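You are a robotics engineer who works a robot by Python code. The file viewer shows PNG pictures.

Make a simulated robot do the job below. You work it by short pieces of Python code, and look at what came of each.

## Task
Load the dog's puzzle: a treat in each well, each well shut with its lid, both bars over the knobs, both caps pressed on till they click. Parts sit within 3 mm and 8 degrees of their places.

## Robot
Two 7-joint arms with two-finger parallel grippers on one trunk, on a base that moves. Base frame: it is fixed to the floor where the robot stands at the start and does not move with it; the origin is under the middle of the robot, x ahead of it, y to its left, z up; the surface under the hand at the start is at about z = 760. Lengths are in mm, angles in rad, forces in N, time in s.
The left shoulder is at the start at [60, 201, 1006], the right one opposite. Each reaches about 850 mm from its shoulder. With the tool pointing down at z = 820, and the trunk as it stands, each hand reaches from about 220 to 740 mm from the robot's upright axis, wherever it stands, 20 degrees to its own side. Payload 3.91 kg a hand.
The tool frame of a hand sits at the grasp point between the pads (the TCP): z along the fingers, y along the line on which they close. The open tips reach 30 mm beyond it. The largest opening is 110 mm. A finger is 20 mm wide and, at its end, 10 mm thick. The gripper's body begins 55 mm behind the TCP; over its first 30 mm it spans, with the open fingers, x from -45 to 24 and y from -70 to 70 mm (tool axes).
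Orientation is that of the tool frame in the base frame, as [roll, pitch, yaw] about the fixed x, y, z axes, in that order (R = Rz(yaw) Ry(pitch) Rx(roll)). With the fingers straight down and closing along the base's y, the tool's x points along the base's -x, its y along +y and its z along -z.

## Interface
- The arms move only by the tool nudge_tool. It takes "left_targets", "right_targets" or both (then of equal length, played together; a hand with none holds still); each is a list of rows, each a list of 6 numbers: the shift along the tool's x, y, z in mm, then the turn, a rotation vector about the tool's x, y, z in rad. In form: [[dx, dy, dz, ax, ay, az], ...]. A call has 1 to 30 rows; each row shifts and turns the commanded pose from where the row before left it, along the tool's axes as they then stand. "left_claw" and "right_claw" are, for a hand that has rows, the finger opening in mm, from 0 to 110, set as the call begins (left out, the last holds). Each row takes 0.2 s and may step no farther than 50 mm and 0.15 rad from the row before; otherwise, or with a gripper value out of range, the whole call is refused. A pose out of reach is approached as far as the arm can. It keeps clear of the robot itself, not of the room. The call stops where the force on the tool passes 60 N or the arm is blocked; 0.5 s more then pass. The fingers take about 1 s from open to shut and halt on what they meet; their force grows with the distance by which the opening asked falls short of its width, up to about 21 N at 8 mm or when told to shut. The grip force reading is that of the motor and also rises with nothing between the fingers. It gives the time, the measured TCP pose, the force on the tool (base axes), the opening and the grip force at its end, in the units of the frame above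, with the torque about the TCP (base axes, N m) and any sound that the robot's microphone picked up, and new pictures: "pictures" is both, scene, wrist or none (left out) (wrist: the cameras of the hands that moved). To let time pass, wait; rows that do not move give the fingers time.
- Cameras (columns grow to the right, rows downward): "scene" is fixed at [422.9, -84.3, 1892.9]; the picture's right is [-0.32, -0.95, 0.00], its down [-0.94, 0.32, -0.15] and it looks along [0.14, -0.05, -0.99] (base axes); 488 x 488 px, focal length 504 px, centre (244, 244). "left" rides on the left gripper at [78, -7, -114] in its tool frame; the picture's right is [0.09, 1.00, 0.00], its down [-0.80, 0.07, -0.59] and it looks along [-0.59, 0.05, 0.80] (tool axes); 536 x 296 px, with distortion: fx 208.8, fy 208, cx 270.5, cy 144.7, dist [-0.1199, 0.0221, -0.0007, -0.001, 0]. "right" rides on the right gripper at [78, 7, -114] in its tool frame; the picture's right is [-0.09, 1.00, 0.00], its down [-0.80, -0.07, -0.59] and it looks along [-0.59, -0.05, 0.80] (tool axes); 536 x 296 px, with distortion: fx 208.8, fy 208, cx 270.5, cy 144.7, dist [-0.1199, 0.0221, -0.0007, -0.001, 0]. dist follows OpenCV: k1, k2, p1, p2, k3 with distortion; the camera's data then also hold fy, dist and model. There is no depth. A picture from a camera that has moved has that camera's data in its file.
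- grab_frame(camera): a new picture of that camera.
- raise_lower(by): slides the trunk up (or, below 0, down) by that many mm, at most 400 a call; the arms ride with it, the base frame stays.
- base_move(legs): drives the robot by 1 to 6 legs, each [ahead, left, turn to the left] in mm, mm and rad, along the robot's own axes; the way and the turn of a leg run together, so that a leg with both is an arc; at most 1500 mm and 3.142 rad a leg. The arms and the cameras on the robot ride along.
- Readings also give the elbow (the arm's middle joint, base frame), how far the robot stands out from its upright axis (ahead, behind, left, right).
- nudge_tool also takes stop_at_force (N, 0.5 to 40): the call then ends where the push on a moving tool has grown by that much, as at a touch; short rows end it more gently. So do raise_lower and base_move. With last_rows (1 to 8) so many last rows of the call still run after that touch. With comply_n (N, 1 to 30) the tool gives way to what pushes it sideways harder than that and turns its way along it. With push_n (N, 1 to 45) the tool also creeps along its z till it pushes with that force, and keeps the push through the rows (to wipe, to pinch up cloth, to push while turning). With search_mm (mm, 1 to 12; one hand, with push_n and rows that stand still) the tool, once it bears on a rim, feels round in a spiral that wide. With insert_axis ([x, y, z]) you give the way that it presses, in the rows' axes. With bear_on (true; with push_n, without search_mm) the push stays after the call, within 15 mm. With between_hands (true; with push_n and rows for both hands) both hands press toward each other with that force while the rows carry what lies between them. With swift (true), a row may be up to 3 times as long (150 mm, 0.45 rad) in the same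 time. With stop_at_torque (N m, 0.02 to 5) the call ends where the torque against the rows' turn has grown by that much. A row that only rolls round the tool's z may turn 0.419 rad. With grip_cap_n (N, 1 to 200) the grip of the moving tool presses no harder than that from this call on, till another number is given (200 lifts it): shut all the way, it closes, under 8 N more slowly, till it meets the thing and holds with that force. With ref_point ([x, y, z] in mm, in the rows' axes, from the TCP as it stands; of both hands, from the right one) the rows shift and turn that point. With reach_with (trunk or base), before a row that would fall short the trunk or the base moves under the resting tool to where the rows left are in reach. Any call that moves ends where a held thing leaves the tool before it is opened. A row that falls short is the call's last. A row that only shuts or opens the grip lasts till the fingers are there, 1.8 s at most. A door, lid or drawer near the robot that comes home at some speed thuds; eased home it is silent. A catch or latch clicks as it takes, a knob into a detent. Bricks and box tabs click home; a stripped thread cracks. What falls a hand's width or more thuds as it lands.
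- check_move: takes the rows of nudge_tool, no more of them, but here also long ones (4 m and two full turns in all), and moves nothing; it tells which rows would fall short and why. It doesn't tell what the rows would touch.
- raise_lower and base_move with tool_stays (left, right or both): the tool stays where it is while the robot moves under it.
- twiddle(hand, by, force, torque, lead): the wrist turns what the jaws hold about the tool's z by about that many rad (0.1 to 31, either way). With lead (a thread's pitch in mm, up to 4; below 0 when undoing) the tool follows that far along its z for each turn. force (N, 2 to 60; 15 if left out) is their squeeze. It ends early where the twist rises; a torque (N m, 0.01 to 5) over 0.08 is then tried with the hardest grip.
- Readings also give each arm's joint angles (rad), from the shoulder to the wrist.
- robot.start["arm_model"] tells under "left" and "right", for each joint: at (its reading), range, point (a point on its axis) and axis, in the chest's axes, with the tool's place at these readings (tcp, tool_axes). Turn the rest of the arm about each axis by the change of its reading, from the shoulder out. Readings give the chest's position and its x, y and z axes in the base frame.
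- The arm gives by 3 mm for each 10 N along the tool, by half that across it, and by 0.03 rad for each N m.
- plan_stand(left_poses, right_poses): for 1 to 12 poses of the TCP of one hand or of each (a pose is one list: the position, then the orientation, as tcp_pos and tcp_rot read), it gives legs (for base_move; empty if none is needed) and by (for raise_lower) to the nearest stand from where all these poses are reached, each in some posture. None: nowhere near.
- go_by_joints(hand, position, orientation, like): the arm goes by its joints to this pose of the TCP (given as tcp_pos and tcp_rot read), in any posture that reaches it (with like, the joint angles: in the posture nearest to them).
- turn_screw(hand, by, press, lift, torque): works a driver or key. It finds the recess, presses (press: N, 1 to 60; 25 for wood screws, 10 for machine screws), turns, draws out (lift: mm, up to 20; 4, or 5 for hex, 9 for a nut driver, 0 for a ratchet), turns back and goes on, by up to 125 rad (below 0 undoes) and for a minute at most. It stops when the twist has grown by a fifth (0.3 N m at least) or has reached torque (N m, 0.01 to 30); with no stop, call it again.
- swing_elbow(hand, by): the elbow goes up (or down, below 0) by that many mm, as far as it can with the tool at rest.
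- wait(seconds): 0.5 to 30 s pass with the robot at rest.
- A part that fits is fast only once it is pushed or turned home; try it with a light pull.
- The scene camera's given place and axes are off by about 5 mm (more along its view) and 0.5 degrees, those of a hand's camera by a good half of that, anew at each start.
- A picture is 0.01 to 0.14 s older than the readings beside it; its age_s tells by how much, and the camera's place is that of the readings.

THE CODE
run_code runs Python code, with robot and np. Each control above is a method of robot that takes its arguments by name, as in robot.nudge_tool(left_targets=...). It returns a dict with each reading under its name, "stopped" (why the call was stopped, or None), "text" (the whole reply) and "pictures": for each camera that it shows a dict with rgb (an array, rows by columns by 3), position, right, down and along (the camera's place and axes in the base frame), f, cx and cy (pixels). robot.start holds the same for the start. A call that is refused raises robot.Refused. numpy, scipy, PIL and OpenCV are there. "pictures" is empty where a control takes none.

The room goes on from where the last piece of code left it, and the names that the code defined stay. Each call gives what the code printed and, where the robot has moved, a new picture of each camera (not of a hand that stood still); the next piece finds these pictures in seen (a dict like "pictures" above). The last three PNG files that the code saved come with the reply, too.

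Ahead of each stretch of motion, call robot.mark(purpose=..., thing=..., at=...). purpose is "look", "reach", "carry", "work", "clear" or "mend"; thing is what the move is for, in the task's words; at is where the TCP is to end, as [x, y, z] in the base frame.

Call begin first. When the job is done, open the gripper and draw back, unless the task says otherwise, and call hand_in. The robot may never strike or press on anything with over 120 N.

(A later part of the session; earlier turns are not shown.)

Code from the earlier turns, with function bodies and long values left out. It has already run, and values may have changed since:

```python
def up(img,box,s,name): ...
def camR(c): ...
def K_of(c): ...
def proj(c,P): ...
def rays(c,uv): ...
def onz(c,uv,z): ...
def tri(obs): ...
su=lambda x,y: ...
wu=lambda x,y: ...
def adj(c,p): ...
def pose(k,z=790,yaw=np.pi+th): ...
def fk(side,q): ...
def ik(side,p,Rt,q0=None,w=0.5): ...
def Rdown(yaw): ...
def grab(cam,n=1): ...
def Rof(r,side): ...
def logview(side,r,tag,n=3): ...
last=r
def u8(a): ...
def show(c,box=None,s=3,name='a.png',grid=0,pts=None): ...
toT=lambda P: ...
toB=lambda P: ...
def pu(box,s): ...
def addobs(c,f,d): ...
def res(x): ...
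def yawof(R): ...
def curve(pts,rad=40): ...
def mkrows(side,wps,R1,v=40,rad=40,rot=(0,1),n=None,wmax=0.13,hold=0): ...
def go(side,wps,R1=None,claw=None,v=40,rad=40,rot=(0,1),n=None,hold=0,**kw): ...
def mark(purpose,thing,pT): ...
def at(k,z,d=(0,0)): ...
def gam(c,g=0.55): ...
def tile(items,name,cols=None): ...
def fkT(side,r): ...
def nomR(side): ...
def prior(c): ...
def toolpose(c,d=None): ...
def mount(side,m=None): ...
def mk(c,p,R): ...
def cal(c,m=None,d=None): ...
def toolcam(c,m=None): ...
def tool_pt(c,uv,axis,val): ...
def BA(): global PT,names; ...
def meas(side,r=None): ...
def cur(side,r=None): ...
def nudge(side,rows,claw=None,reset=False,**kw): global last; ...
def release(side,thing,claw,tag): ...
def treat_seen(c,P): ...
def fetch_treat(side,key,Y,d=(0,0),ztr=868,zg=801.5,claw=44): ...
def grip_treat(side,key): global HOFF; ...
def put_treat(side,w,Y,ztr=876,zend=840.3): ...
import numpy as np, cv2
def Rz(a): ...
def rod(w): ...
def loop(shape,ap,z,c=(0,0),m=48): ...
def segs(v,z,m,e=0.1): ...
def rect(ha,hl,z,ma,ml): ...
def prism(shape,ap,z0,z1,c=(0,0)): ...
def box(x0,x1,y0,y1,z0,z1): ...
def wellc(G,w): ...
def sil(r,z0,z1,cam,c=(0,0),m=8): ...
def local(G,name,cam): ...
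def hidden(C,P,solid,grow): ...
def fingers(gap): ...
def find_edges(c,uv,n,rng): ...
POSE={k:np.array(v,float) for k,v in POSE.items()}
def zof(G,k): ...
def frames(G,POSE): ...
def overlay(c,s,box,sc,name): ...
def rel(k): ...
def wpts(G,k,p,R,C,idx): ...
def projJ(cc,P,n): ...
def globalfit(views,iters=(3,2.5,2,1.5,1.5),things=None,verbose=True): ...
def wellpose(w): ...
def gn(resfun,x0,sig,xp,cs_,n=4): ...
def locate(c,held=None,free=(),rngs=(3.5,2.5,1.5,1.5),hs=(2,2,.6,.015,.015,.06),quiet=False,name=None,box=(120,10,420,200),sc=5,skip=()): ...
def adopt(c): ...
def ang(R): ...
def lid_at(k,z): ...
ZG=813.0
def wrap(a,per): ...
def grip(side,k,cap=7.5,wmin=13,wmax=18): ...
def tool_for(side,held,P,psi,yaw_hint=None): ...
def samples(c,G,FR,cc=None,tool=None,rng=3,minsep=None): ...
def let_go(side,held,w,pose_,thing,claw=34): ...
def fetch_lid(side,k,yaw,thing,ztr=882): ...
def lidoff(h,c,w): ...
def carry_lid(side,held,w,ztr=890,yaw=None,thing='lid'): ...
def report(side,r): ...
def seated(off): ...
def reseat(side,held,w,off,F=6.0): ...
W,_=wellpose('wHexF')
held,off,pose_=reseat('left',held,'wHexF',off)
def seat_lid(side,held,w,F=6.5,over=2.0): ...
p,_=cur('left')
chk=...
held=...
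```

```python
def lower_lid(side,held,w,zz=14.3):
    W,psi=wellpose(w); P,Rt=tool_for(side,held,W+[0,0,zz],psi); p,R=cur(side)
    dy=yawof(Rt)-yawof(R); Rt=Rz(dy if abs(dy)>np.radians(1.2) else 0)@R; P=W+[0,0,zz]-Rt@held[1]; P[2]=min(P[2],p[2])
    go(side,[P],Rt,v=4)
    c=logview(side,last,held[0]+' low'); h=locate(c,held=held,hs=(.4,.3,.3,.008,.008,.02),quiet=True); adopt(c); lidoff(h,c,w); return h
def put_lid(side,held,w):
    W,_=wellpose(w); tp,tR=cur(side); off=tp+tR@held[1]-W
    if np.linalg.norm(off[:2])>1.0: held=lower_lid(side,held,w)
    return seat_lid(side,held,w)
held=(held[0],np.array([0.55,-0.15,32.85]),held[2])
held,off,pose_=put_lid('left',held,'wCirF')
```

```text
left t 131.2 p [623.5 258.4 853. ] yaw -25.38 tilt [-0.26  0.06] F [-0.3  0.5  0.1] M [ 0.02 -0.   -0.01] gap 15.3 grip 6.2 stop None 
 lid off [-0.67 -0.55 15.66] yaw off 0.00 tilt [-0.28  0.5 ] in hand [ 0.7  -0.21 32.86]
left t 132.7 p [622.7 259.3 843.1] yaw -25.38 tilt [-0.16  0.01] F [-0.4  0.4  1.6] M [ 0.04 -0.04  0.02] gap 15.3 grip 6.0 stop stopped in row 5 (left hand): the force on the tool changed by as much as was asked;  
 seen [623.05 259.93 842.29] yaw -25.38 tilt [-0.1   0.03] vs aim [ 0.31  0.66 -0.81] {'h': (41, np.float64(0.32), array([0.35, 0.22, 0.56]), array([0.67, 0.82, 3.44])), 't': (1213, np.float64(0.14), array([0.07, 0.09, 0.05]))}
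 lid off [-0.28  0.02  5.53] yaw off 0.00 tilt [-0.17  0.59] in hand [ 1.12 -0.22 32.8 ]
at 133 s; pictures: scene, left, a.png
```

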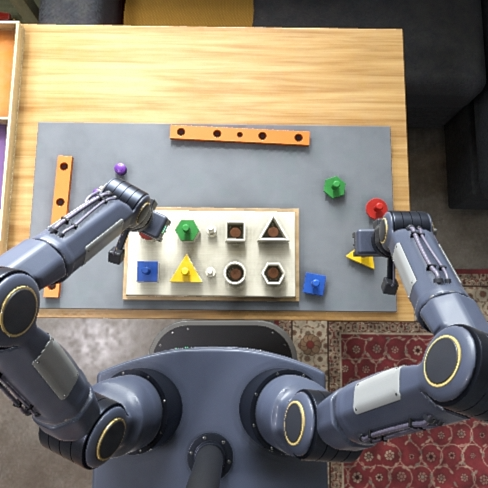

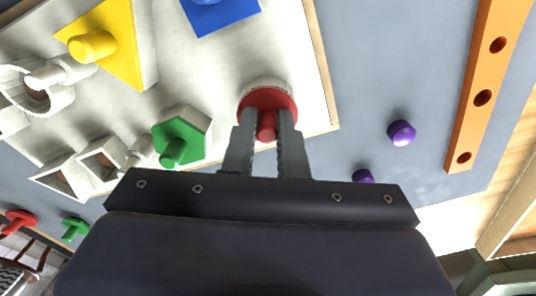

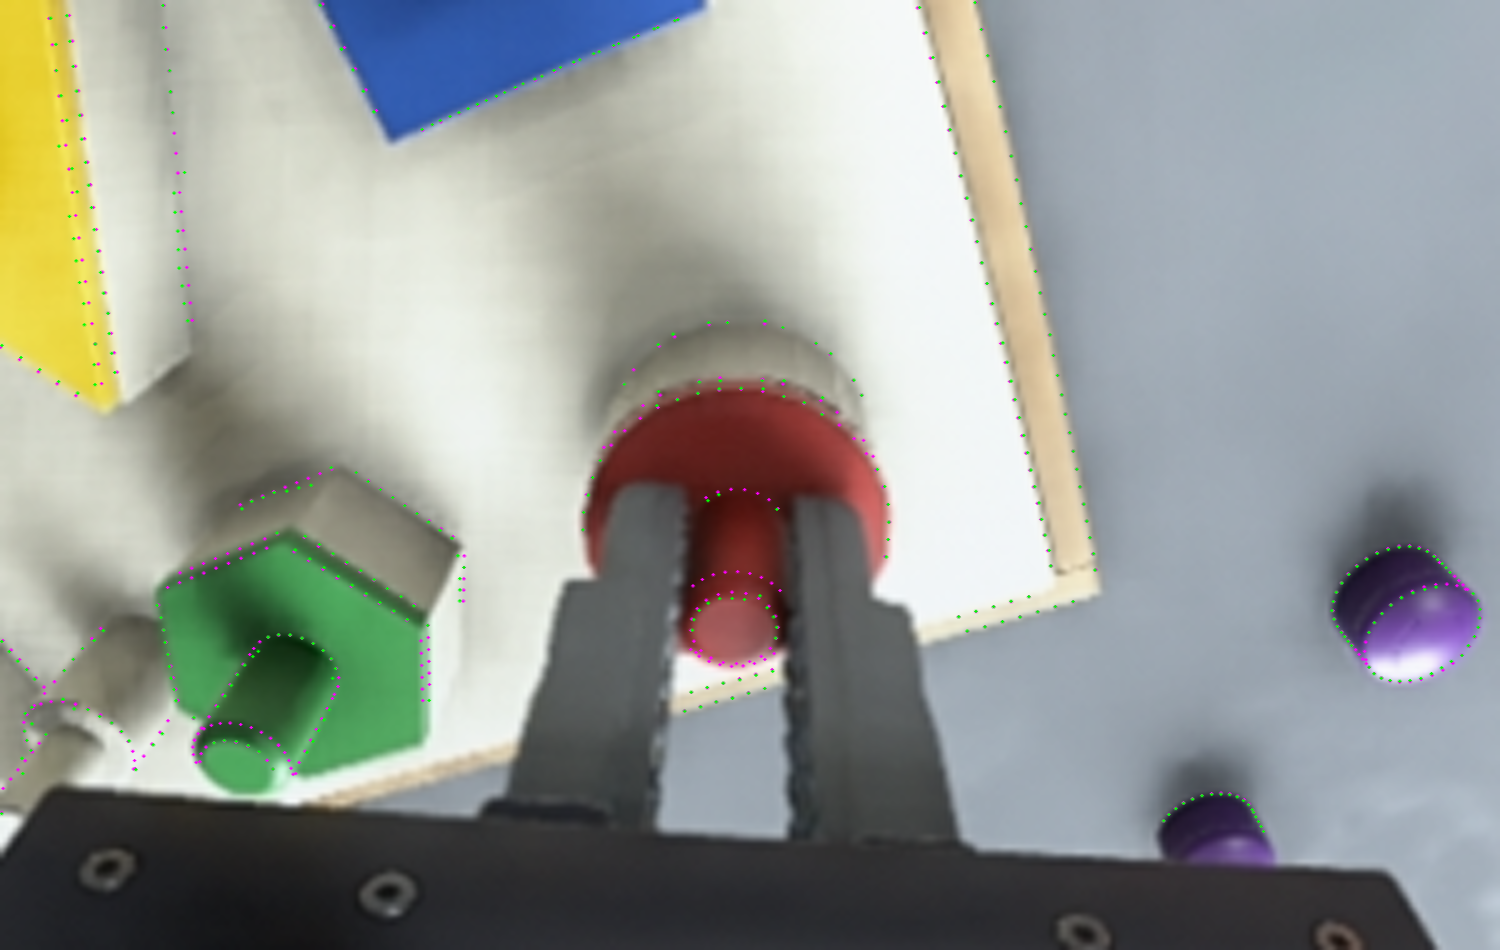

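```python
let_go('left',held,'wCirF',pose_,'red round lid')
p,_=cur('left'); mark('clear','red round lid',lid_at('barL',850))
go('left',[[p[0],p[1],882],lid_at('barL',882),lid_at('barL',850)],POSE['barL'][2]-np.pi/2,claw=52,rad=[12,28],rot=(0.12,0.85))
c=logview('left',last,'barL hover'); locate(c,free=['barL']); adopt(c)
mark('reach','yellow triangular lid',lid_at('triR',ZG))
go('right',[lid_at('triR',845),lid_at('triR',ZG)],0.0,v=20,rad=8)
c=logview('right',last,'triR down'); locate(c,free=['triR']); adopt(c); d=c['free']['triR'][0]-toolpose(c)[0]; print(d); assert np.linalg.norm(d[:2])<3
held=grip('right','triR')
held=carry_lid('right',held,'wTriF',ztr=880,thing='yellow triangular lid')
```

```text
left t 133.2 p [622.7 259.1 842.7] yaw -25.38 tilt [-0.21  0.16] F [-0.3  0.8  0.1] M [ 0.04  0.   -0.04] gap 34.2 grip 0.0 stop None {'left_mean force': [0.34, 0.1, 0.13]}
 seen [622.94 259.79 841.95] yaw -25.39 tilt [-0.13  0.08] vs aim [-0.11 -0.14 -0.34] {'t': (1182, np.float64(0.14), array([0.07, 0.09, 0.05])), 'cirA': (53, np.float64(0.23), array([ 0.49, -0.39,  0.8 ]), array([-0.06,  0.59,  0.  ]))}
 rests [ 0.21 -0.37  5.65]
left t 135.6 p [638.1 467.2 852.1] yaw -2.52 tilt [0.16 0.28] F [-0.3 -0.6  0.3] M [-0.01 -0.03  0.01] gap 52.3 grip 0.0 stop None 
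 seen [637.33 466.5  851.91] yaw -2.52 tilt [0.18 0.24] vs aim [-0.58 -1.34  1.18] {'t': (432, np.float64(0.15), array([0.31, 0.35, 0.44])), 'barL': (197, np.float64(0.06), array([ 0.42, -0.53, -0.44]), array([-0.  , -0.05, -0.15]))}
right t 136.9 p [ 571.6 -209.4  812.6] yaw 0.23 tilt [-0.09 -0.23] F [ 0.7  0.  -0.2] M [-0.02 -0.04 -0.03] gap 36.1 grip 0.1 stop None 
 seen [ 570.86 -209.15  812.98] yaw 0.14 tilt [-0.05 -0.23] vs aim [-0.71  0.62  0.12] {'t': (446, np.float64(0.17), array([0.18, 0.2 , 0.31])), 'triR': (81, np.float64(0.08), array([-0.05,  0.16, -0.11]), array([ 0.09,  0.17, -0.09]))}
[  0.63534867  -0.64929396 -36.17392677]
right t 139.2 p [ 571.7 -209.8  812.6] yaw 0.17 tilt [-0.15  0.11] F [-0.   0.3 -0.3] M [ 0.   -0.01 -0.01] gap 15.0 grip 7.0 stop None {'right_mean force': [-0.23, 0.12, 0.61]}
 seen [ 571.07 -209.66  813.58] yaw 0.11 tilt [-0.01  0.05] vs aim [ 0.21 -0.51  0.6 ] {'h': (65, np.float64(0.1), array([0.3 , 0.24, 0.54]), array([0.62, 0.57, 0.49])), 't': (453, np.float64(0.17), array([0.17, 0.2 , 0.31]))}
 held [-0.45 -0.36 36.12] tilt [0.01 0.31]
right t 141.7 p [618.9  -8.5 860.2] yaw 23.56 tilt [0.01 0.07] F [-0.1 -0.3  0.8] M [-0.02  0.02  0.  ] gap 15.0 grip 5.7 stop None 
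 seen [617.65 -10.34 859.6 ] yaw 23.55 tilt [-0.02  0.01] vs aim [-1.01 -0.99  0.13] {'h': (71, np.float64(0.24), array([0.3 , 0.23, 0.54]), array([0.6 , 0.56, 0.51])), 't': (1235, np.float64(0.14), array([0.09, 0.08, 0.08]))}
 lid off [-1.13 -0.53 19.49] yaw off -0.19 tilt [-0.03  0.34] in hand [-0.41 -0.31 36.15]
at 142 s; pictures: scene, right, left, b.png
```

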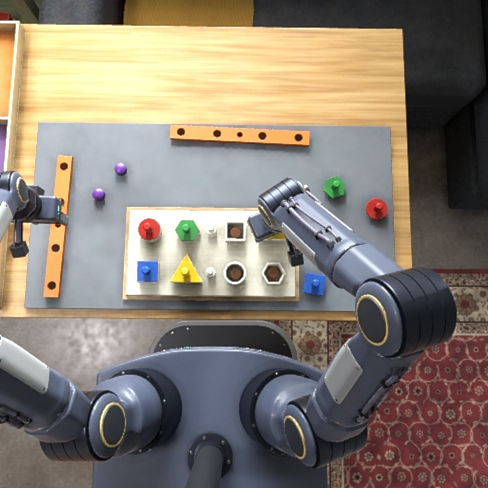

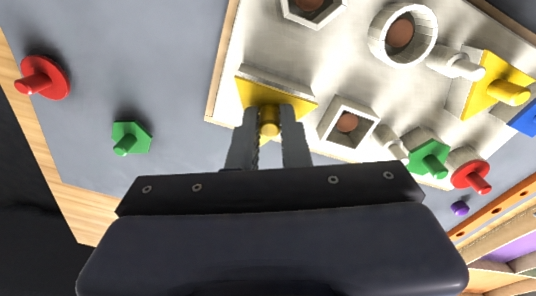

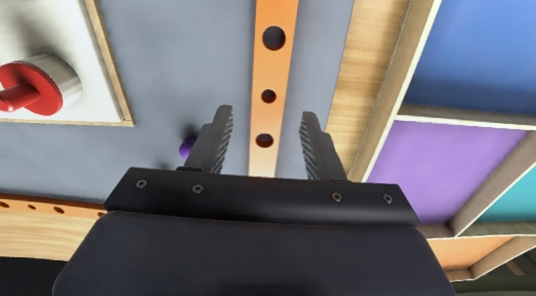

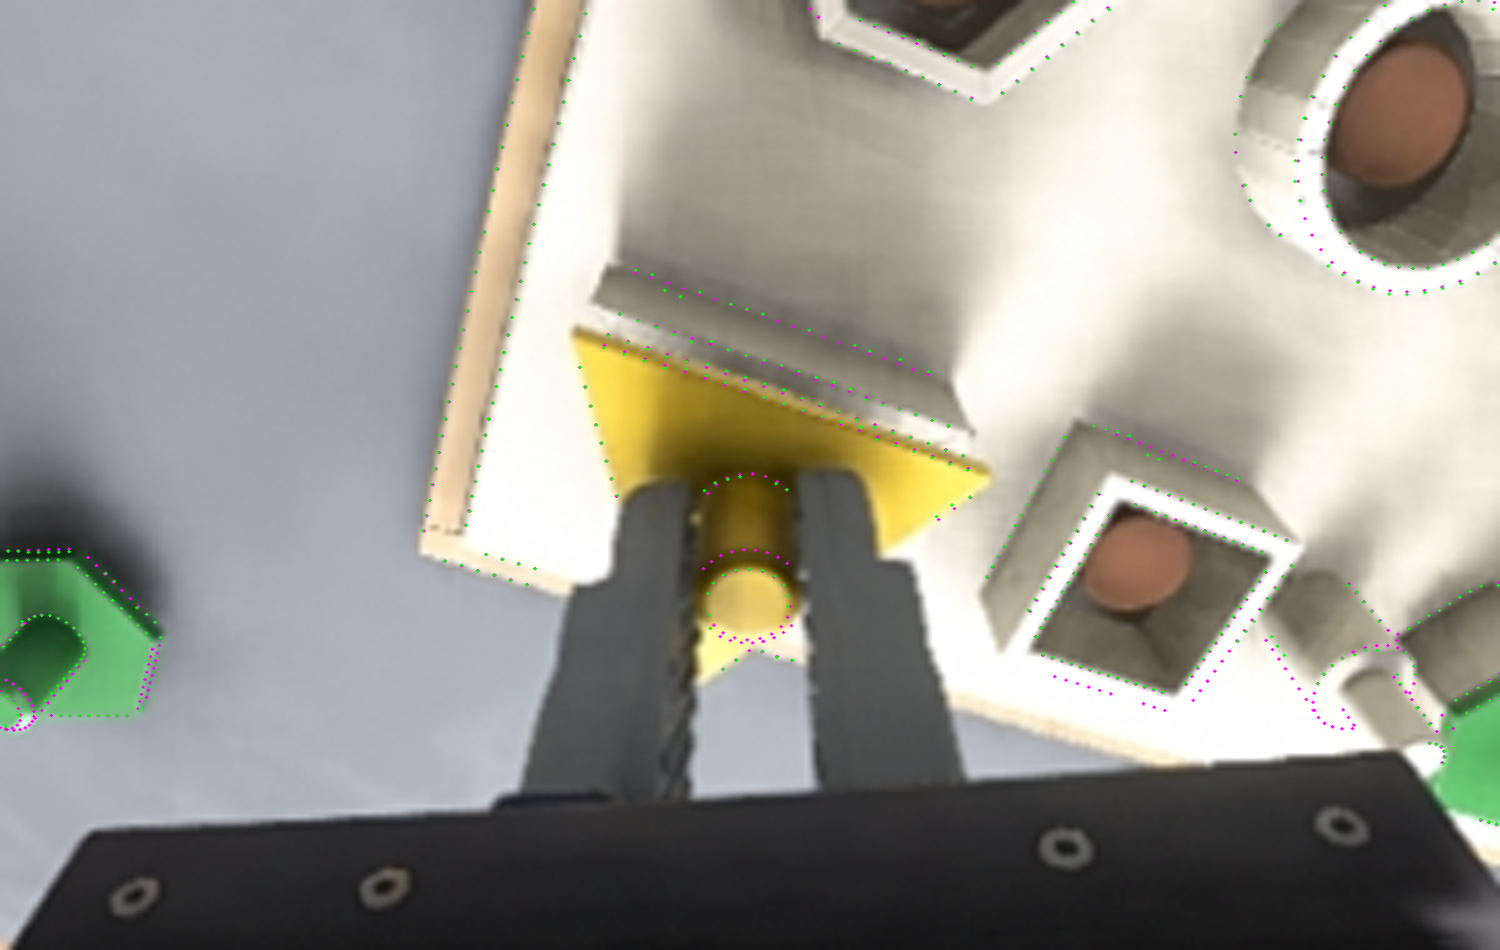

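```python
ZG=813.5
held,off,pose_=put_lid('right',held,'wTriF')
if seated(off):
    let_go('right',held,'wTriF',pose_,'yellow triangular lid')
    held=fetch_lid('right','sqN',10,'blue square lid',ztr=882)
    held=carry_lid('right',held,'wSqF',ztr=895,thing='blue square lid')
```

```text
right t 142.5 p [619.6  -9.9 853.2] yaw 23.44 tilt [-0.1   0.14] F [ 0.5 -0.2 -0.2] M [-0.02  0.06 -0.03] gap 15.0 grip 6.2 stop None 
 lid off [ 0.6  -0.88 14.51] yaw off -0.12 tilt [0.   0.39] in hand [-0.36 -0.28 36.16]
right t 144.0 p [619.8  -8.6 846.7] yaw 23.44 tilt [-0.1   0.14] F [-0.7  0.6 -0.9] M [ 0.04 -0.06  0.  ] gap 15.0 grip 6.0 stop stopped in row 4 (right hand): the force on the tool changed by as much as was asked; 
 seen [619.65  -9.51 845.23] yaw 23.52 tilt [0.02 0.02] vs aim [-0.11 -0.88 -1.47] {'h': (70, np.float64(0.24), array([0.33, 0.26, 0.56]), array([0.63, 0.63, 0.55])), 't': (1100, np.float64(0.14), array([0.08, 0.08, 0.08]))}
 lid off [1.07 0.36 5.02] yaw off 0.01 tilt [0.13 0.22] in hand [-0.61 -0.35 36.25]
right t 144.7 p [619.6  -8.8 846.6] yaw 23.44 tilt [-0.1   0.14] F [0.7 0.9 0.3] M [ 0.04 -0.01  0.01] gap 34.3 grip 0.0 stop None {'right_mean force': [0.2, 0.19, 0.22]}
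 seen [619.57  -9.69 845.11] yaw 23.51 tilt [-0.03  0.07] vs aim [-0.08 -0.18 -0.12] {'t': (1074, np.float64(0.15), array([0.08, 0.08, 0.08])), 'triR': (67, np.float64(0.11), array([ 0.35, -0.21, -0.47]), array([-0.16, -0.06, -0.17]))}
 rests [1.42 0.15 4.38]
right t 147.0 p [ 507.9 -101.3  812.5] yaw 10.43 tilt [ 0.16 -0.03] F [ 0.1  0.4 -0.4] M [-0.01  0.01 -0.01] gap 34.3 grip 0.0 stop None 
 seen [ 507.62 -101.01  813.24] yaw 10.35 tilt [ 0.25 -0.06] vs aim [ 0.82 -0.4   0.09] {'t': (557, np.float64(0.21), array([0.19, 0.23, 0.28])), 'sqN': (73, np.float64(0.1), array([-0.03, -0.14,  0.16]), array([-0.1 ,  0.36,  0.16]))}
 knob off [ -1.43   0.6  -36.17]
right t 149.1 p [ 507.9 -100.9  812.5] yaw 10.43 tilt [ 0.1  -0.04] F [-0.5  0.5 -0.6] M [-0.04 -0.   -0.02] gap 15.4 grip 6.1 stop None {'right_mean force': [-0.13, 0.08, 0.17]}
 seen [ 507.5  -100.92  813.22] yaw 10.34 tilt [ 0.18 -0.07] vs aim [-0.13  0.1  -0.02] {'h': (72, np.float64(0.16), array([0.37, 0.3 , 0.57]), array([0.66, 0.7 , 1.14])), 't': (578, np.float64(0.22), array([0.18, 0.22, 0.28]))}
 held [ 1.36 -0.4  36.2 ] tilt [-0.12  0.34]
right t 151.7 p [622.2  75.  859.7] yaw 20.24 tilt [-0.18  0.24] F [ 1.1 -0.  -0.3] M [ 0.   -0.01  0.02] gap 15.4 grip 6.2 stop None 
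 seen [621.87  75.41 859.44] yaw 20.26 tilt [-0.1   0.16] vs aim [0.41 1.23 0.08] {'h': (73, np.float64(0.17), array([0.33, 0.17, 0.54]), array([0.58, 0.68, 0.7 ])), 't': (1124, np.float64(0.17), array([0.09, 0.1 , 0.08]))}
 lid off [ 0.19  1.13 19.48] yaw off -0.40 tilt [-0.61  0.91] in hand [ 1.72 -0.58 36.  ]
at 152 s; pictures: scene, right, a.png, b.png
```

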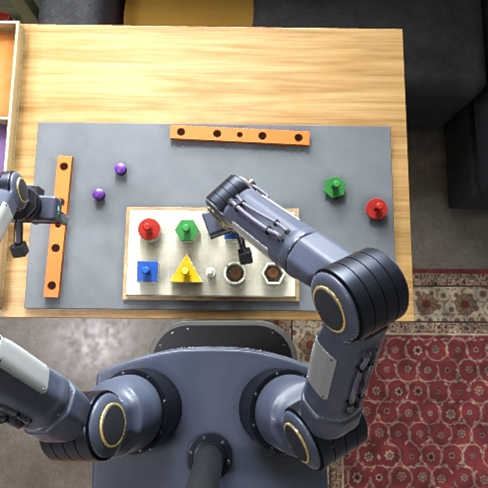

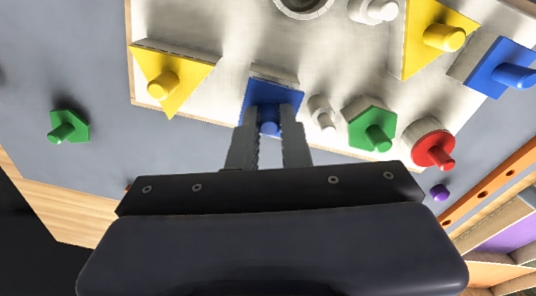

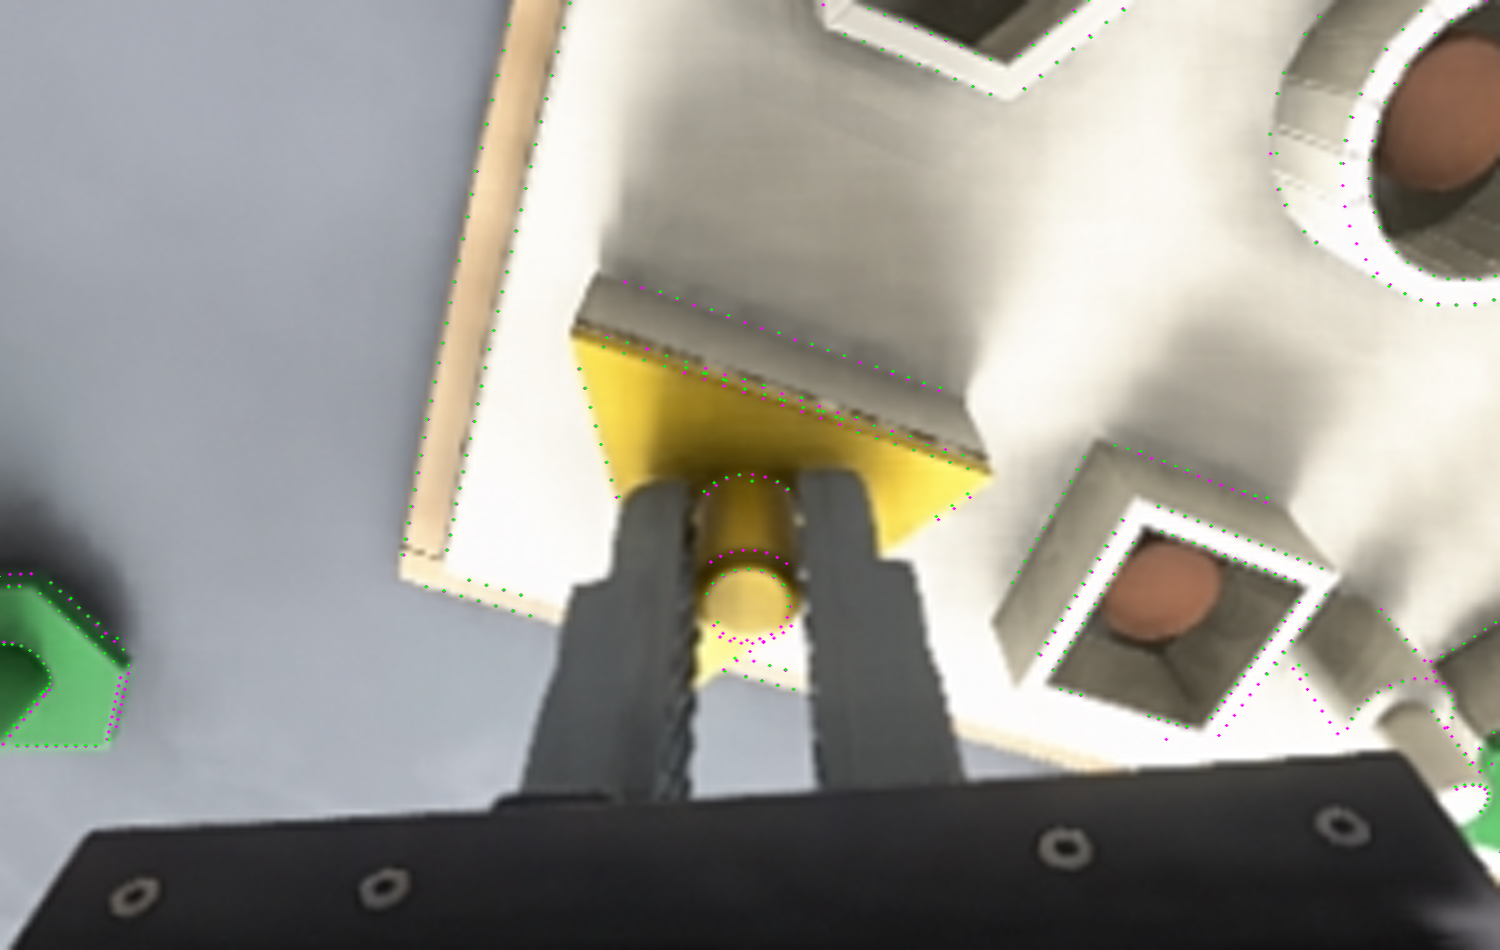

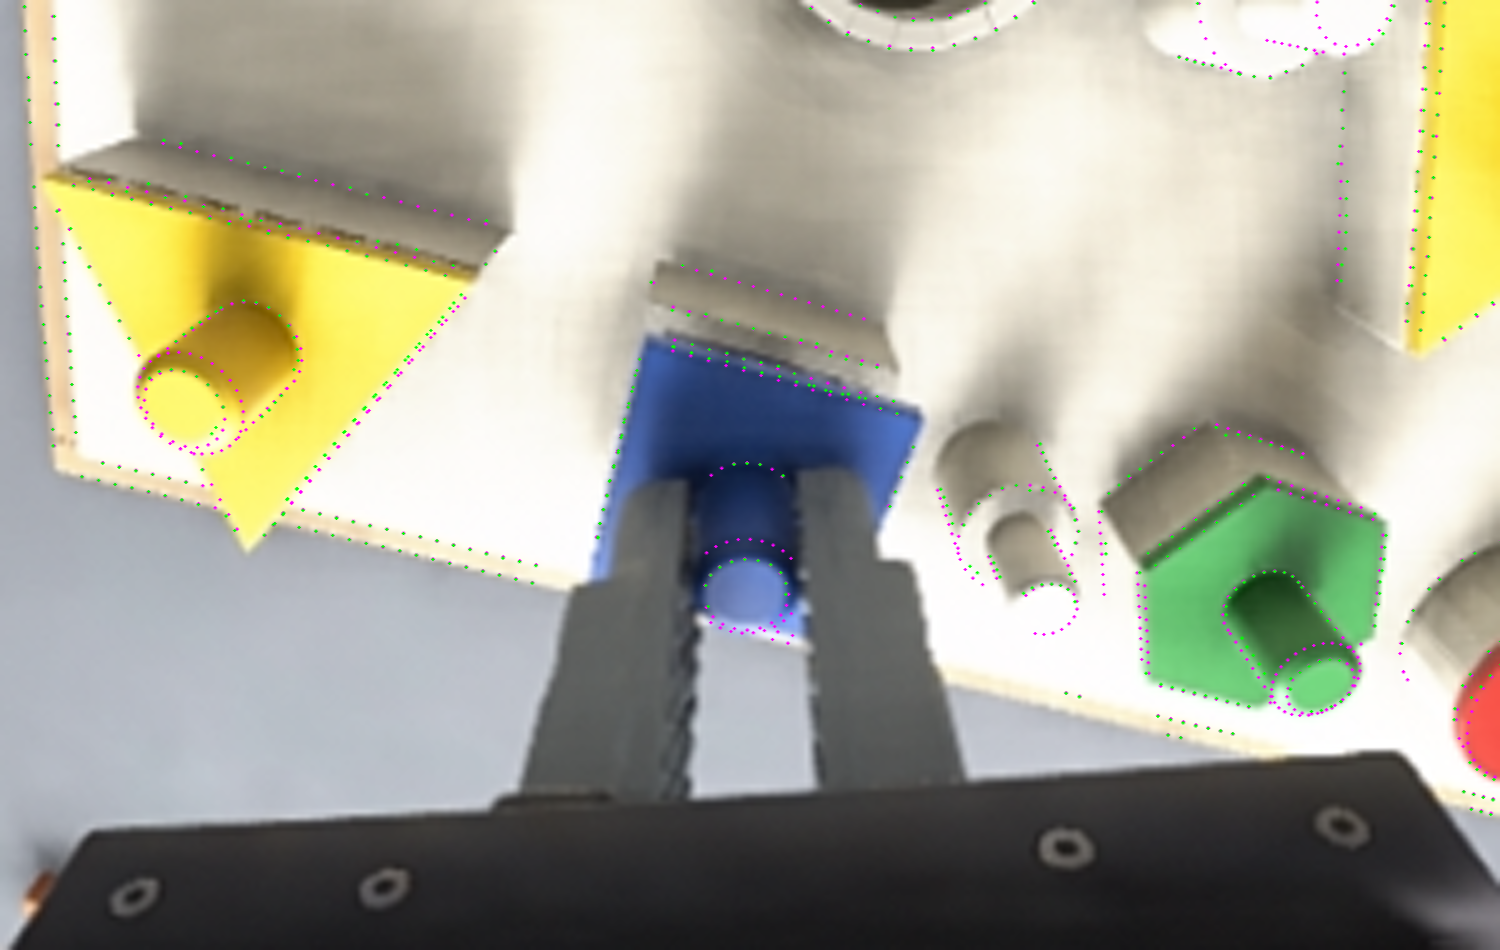

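```python
held,off,pose_=put_lid('right',held,'wSqF')
if seated(off):
    let_go('right',held,'wSqF',pose_,'blue square lid')
    held=fetch_lid('right','cirB',20,'red round lid',ztr=886)
    held=carry_lid('right',held,'wCirN',ztr=896,thing='red round lid')
```

```text
right t 152.4 p [622.2  73.5 854.7] yaw 20.12 tilt [-0.07  0.28] F [-0.4 -0.1  0.2] M [-0.01 -0.03 -0.01] gap 15.4 grip 5.9 stop None 
 lid off [-0.06 -0.39 14.99] yaw off -0.34 tilt [-0.59  0.95] in hand [ 1.71 -0.6  35.95]
right t 154.1 p [621.7  73.9 844.7] yaw 20.12 tilt [-0.03  0.17] F [ 0.2  1.1 -0.1] M [ 0.01 -0.03 -0.03] gap 15.4 grip 6.2 stop stopped in row 4 (right hand): the force on the tool changed by as much as was asked; 
 seen [621.63  73.18 844.68] yaw 20.21 tilt [-0.    0.05] vs aim [-0.02 -0.7  -0.02] {'h': (64, np.float64(0.1), array([0.26, 0.15, 0.53]), array([0.53, 0.59, 0.62])), 't': (1066, np.float64(0.19), array([0.08, 0.09, 0.08]))}
 lid off [ 0.01 -1.06  4.92] yaw off -0.12 tilt [-0.73  0.96] in hand [ 1.73 -0.6  35.8 ]
right t 154.8 p [621.5  73.7 844.5] yaw 20.12 tilt [-0.07  0.28] F [-0.6  0.5 -0.1] M [-0.03 -0.01  0.01] gap 34.6 grip 0.1 stop None {'right_mean force': [0.1, 0.2, 0.38]}
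 seen [621.49  73.06 844.45] yaw 20.21 tilt [-0.07  0.12] vs aim [-0.14 -0.12 -0.23] {'t': (1044, np.float64(0.2), array([0.08, 0.1 , 0.08])), 'sqN': (82, np.float64(0.1), array([-0.11,  0.07,  0.46]), array([-0.27,  0.52,  0.23]))}
 rests [-0.1  -0.99  5.31]
right t 157.9 p [ 677.3 -245.5  811.1] yaw 20.18 tilt [ 0.03 -0.17] F [ 0.1  0.1 -0.3] M [0.03 0.01 0.  ] gap 34.6 grip 0.1 stop None 
 seen [ 676.05 -245.15  812.43] yaw 20.20 tilt [ 0.11 -0.2 ] vs aim [ 0.34 -0.33 -0.23] {'t': (247, np.float64(0.15), array([0.34, 0.46, 0.41])), 'cirB': (48, np.float64(0.08), array([0.07, 0.9 , 0.54]), array([-0.11,  0.41, -0.  ]))}
 knob off [ -1.12   1.57 -34.97]
right t 160.2 p [ 677.6 -245.1  811.5] yaw 20.18 tilt [-0.08 -0.21] F [0.3 0.  1. ] M [0.   0.   0.02] gap 15.2 grip 5.8 stop None {'right_mean force': [-0.08, 0.03, 0.11]}
 seen [ 675.95 -245.19  811.72] yaw 20.20 tilt [-0.07 -0.2 ] vs aim [-0.1  -0.04 -0.71] {'h': (37, np.float64(0.42), array([0.55, 0.33, 0.58]), array([0.69, 0.8 , 3.44])), 't': (243, np.float64(0.15), array([0.34, 0.45, 0.4 ]))}
 held [-0.43 -0.13 35.37] tilt [-0.09  0.33]
right t 163.5 p [528.1  76.1 861.8] yaw 20.06 tilt [0.13 0.23] F [ 0.  -0.7  0. ] M [-0.04 -0.01 -0.01] gap 15.2 grip 6.2 stop None 
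 seen [527.27  75.58 862.36] yaw 20.12 tilt [0.12 0.19] vs aim [-0.4   0.81  2.83] {'h': (33, np.float64(0.46), array([0.48, 0.31, 0.57]), array([0.68, 0.76, 3.44])), 't': (913, np.float64(0.14), array([0.11, 0.11, 0.11]))}
 lid off [-0.94  1.11 23.21] yaw off 0.00 tilt [-0.06  1.12] in hand [ 0.04 -0.48 35.19]
at 164 s; pictures: scene, right, a.png, b.png
```

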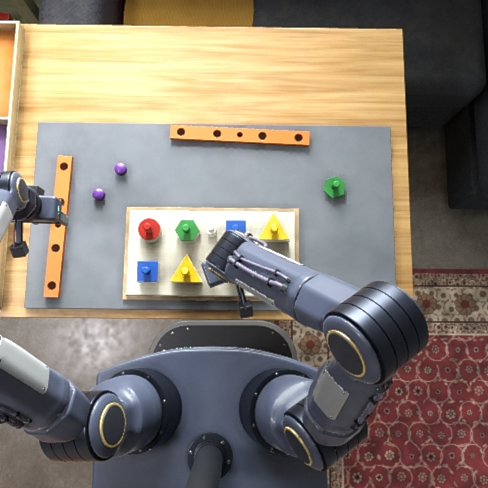

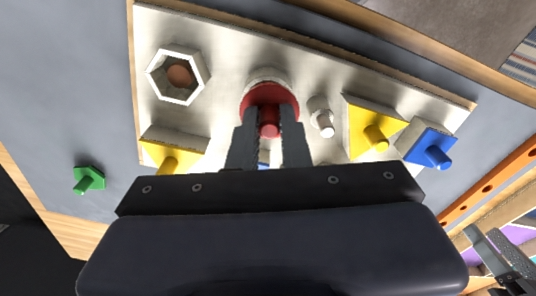

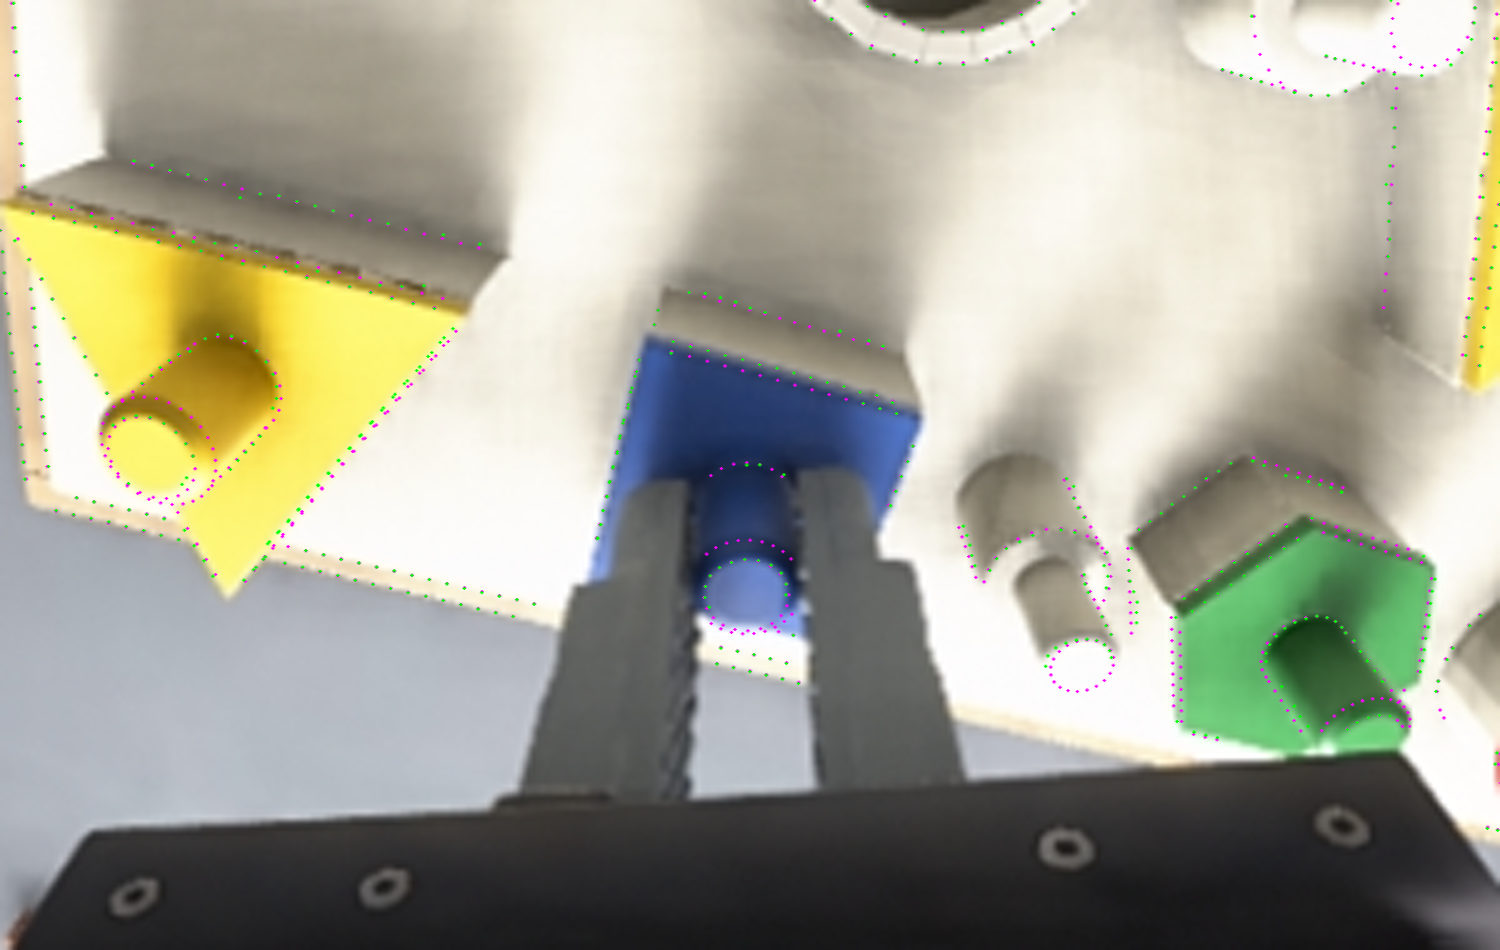

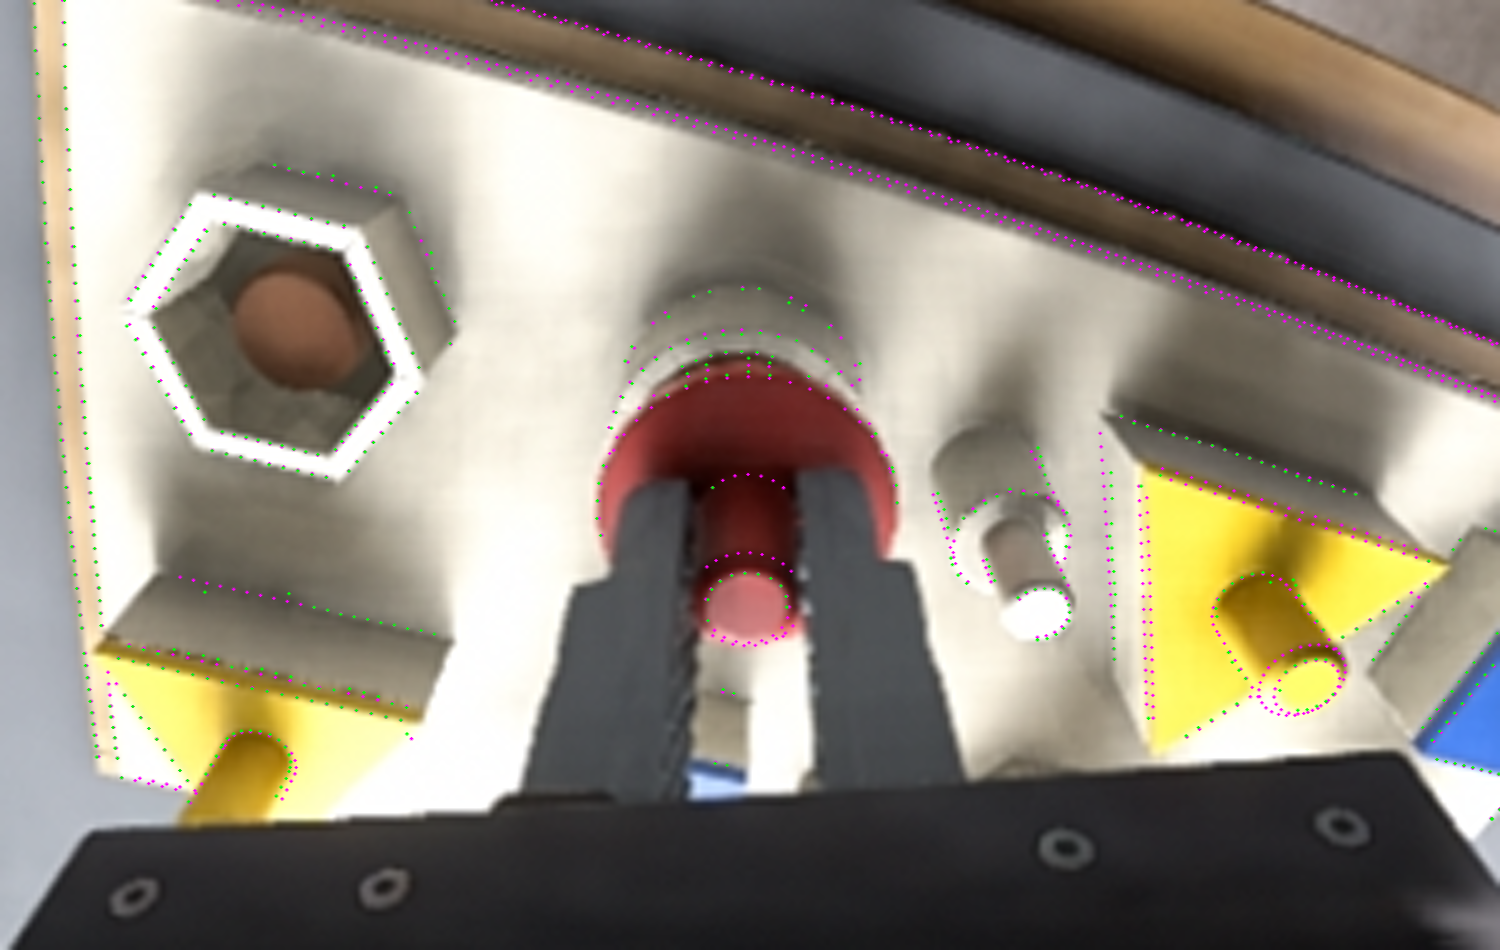

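```python
held=(held[0],np.array([0.15,-0.35,35.1]),held[2])
held,off,pose_=put_lid('right',held,'wCirN')
if seated(off):
    let_go('right',held,'wCirN',pose_,'red round lid')
    held=fetch_lid('right','hexB',30,'green hexagonal lid',ztr=886)
    held=carry_lid('right',held,'wHexN',ztr=896,thing='green hexagonal lid')
```

```text
right t 164.6 p [528.9  72.5 851. ] yaw 20.18 tilt [0.11 0.29] F [0.1 0.9 0.4] M [0.02 0.01 0.03] gap 15.2 grip 6.3 stop None 
 lid off [ 0.14 -1.11 12.85] yaw off 0.00 tilt [-0.05  1.23] in hand [ 0.16 -0.39 35.05]
right t 166.1 p [526.7  74.6 843.8] yaw 20.01 tilt [0.21 0.2 ] F [-0.6  0.1 -0.9] M [ 0.04 -0.02  0.  ] gap 15.2 grip 6.0 stop stopped in row 4 (right hand): the force on the tool changed by as much as was asked; 
 seen [527.48  74.51 843.57] yaw 20.13 tilt [0.15 0.17] vs aim [ 0.75 -0.08 -0.23] {'h': (37, np.float64(0.32), array([0.41, 0.29, 0.57]), array([0.65, 0.71, 3.43])), 't': (814, np.float64(0.14), array([0.09, 0.1 , 0.1 ]))}
 lid off [-0.8   0.13  4.68] yaw off 0.00 tilt [-0.17  1.35] in hand [ 0.09 -0.38 34.93]
right t 166.9 p [526.5  74.5 843.7] yaw 20.01 tilt [0.08 0.21] F [ 0.4 -0.2  1. ] M [-0.02 -0.01 -0.02] gap 34.0 grip 0.0 stop None {'right_mean force': [-0.3, 0.07, 0.13]}
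 seen [527.32  74.48 843.48] yaw 20.12 tilt [0.08 0.23] vs aim [-0.16 -0.04 -0.09] {'t': (776, np.float64(0.14), array([0.1 , 0.11, 0.11])), 'cirB': (53, np.float64(0.14), array([ 0.11, -0.11,  0.44]), array([-0.09,  0.39, -0.  ]))}
 rests [-0.69  0.02  5.29]
right t 170.2 p [ 727.  -150.3  813.6] yaw 30.21 tilt [ 0.3  -0.22] F [-0.1 -0.3 -0.4] M [-0.02  0.    0.  ] gap 34.0 grip 0.0 stop None 
 seen [ 726.07 -150.95  813.13] yaw 30.25 tilt [ 0.29 -0.18] vs aim [ 0.37  0.04 -0.41] {'t': (366, np.float64(0.19), array([0.19, 0.32, 0.33])), 'hexB': (58, np.float64(0.13), array([0.13, 0.76, 0.4 ]), array([-0.21,  0.27,  0.04]))}
 knob off [ -0.95   0.37 -35.81]
right t 172.3 p [ 726.5 -150.3  813.6] yaw 30.15 tilt [-0.2  -0.18] F [ 0.4 -0.2  0.2] M [-0.02 -0.01 -0.02] gap 15.3 grip 5.9 stop None {'right_mean force': [0.07, 0.1, 0.07]}
 seen [ 726.31 -150.77  813.23] yaw 30.23 tilt [-0.13 -0.18] vs aim [0.23 0.18 0.1 ] {'h': (36, np.float64(0.19), array([0.47, 0.44, 0.58]), array([0.79, 0.74, 2.36])), 't': (356, np.float64(0.17), array([0.19, 0.31, 0.33]))}
 held [-0.01 -0.41 36.13] tilt [-0.41  0.28]
right t 175.1 p [528.3  -7.6 861.9] yaw 10.03 tilt [0.08 0.07] F [-0.4  0.4  0. ] M [-0.02 -0.01 -0.01] gap 15.3 grip 5.5 stop None 
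 seen [526.7   -8.65 861.05] yaw 10.03 tilt [0.1  0.01] vs aim [-0.73 -0.36  0.98] {'h': (35, np.float64(0.48), array([0.53, 0.4 , 0.58]), array([0.72, 0.76, 2.34])), 't': (751, np.float64(0.17), array([0.17, 0.12, 0.18]))}
 lid off [-0.52 -0.1  21.  ] yaw off -0.01 tilt [-0.12  0.51] in hand [-0.03 -0.46 36.09]
at 175 s; pictures: scene, right, a.png, b.png
```

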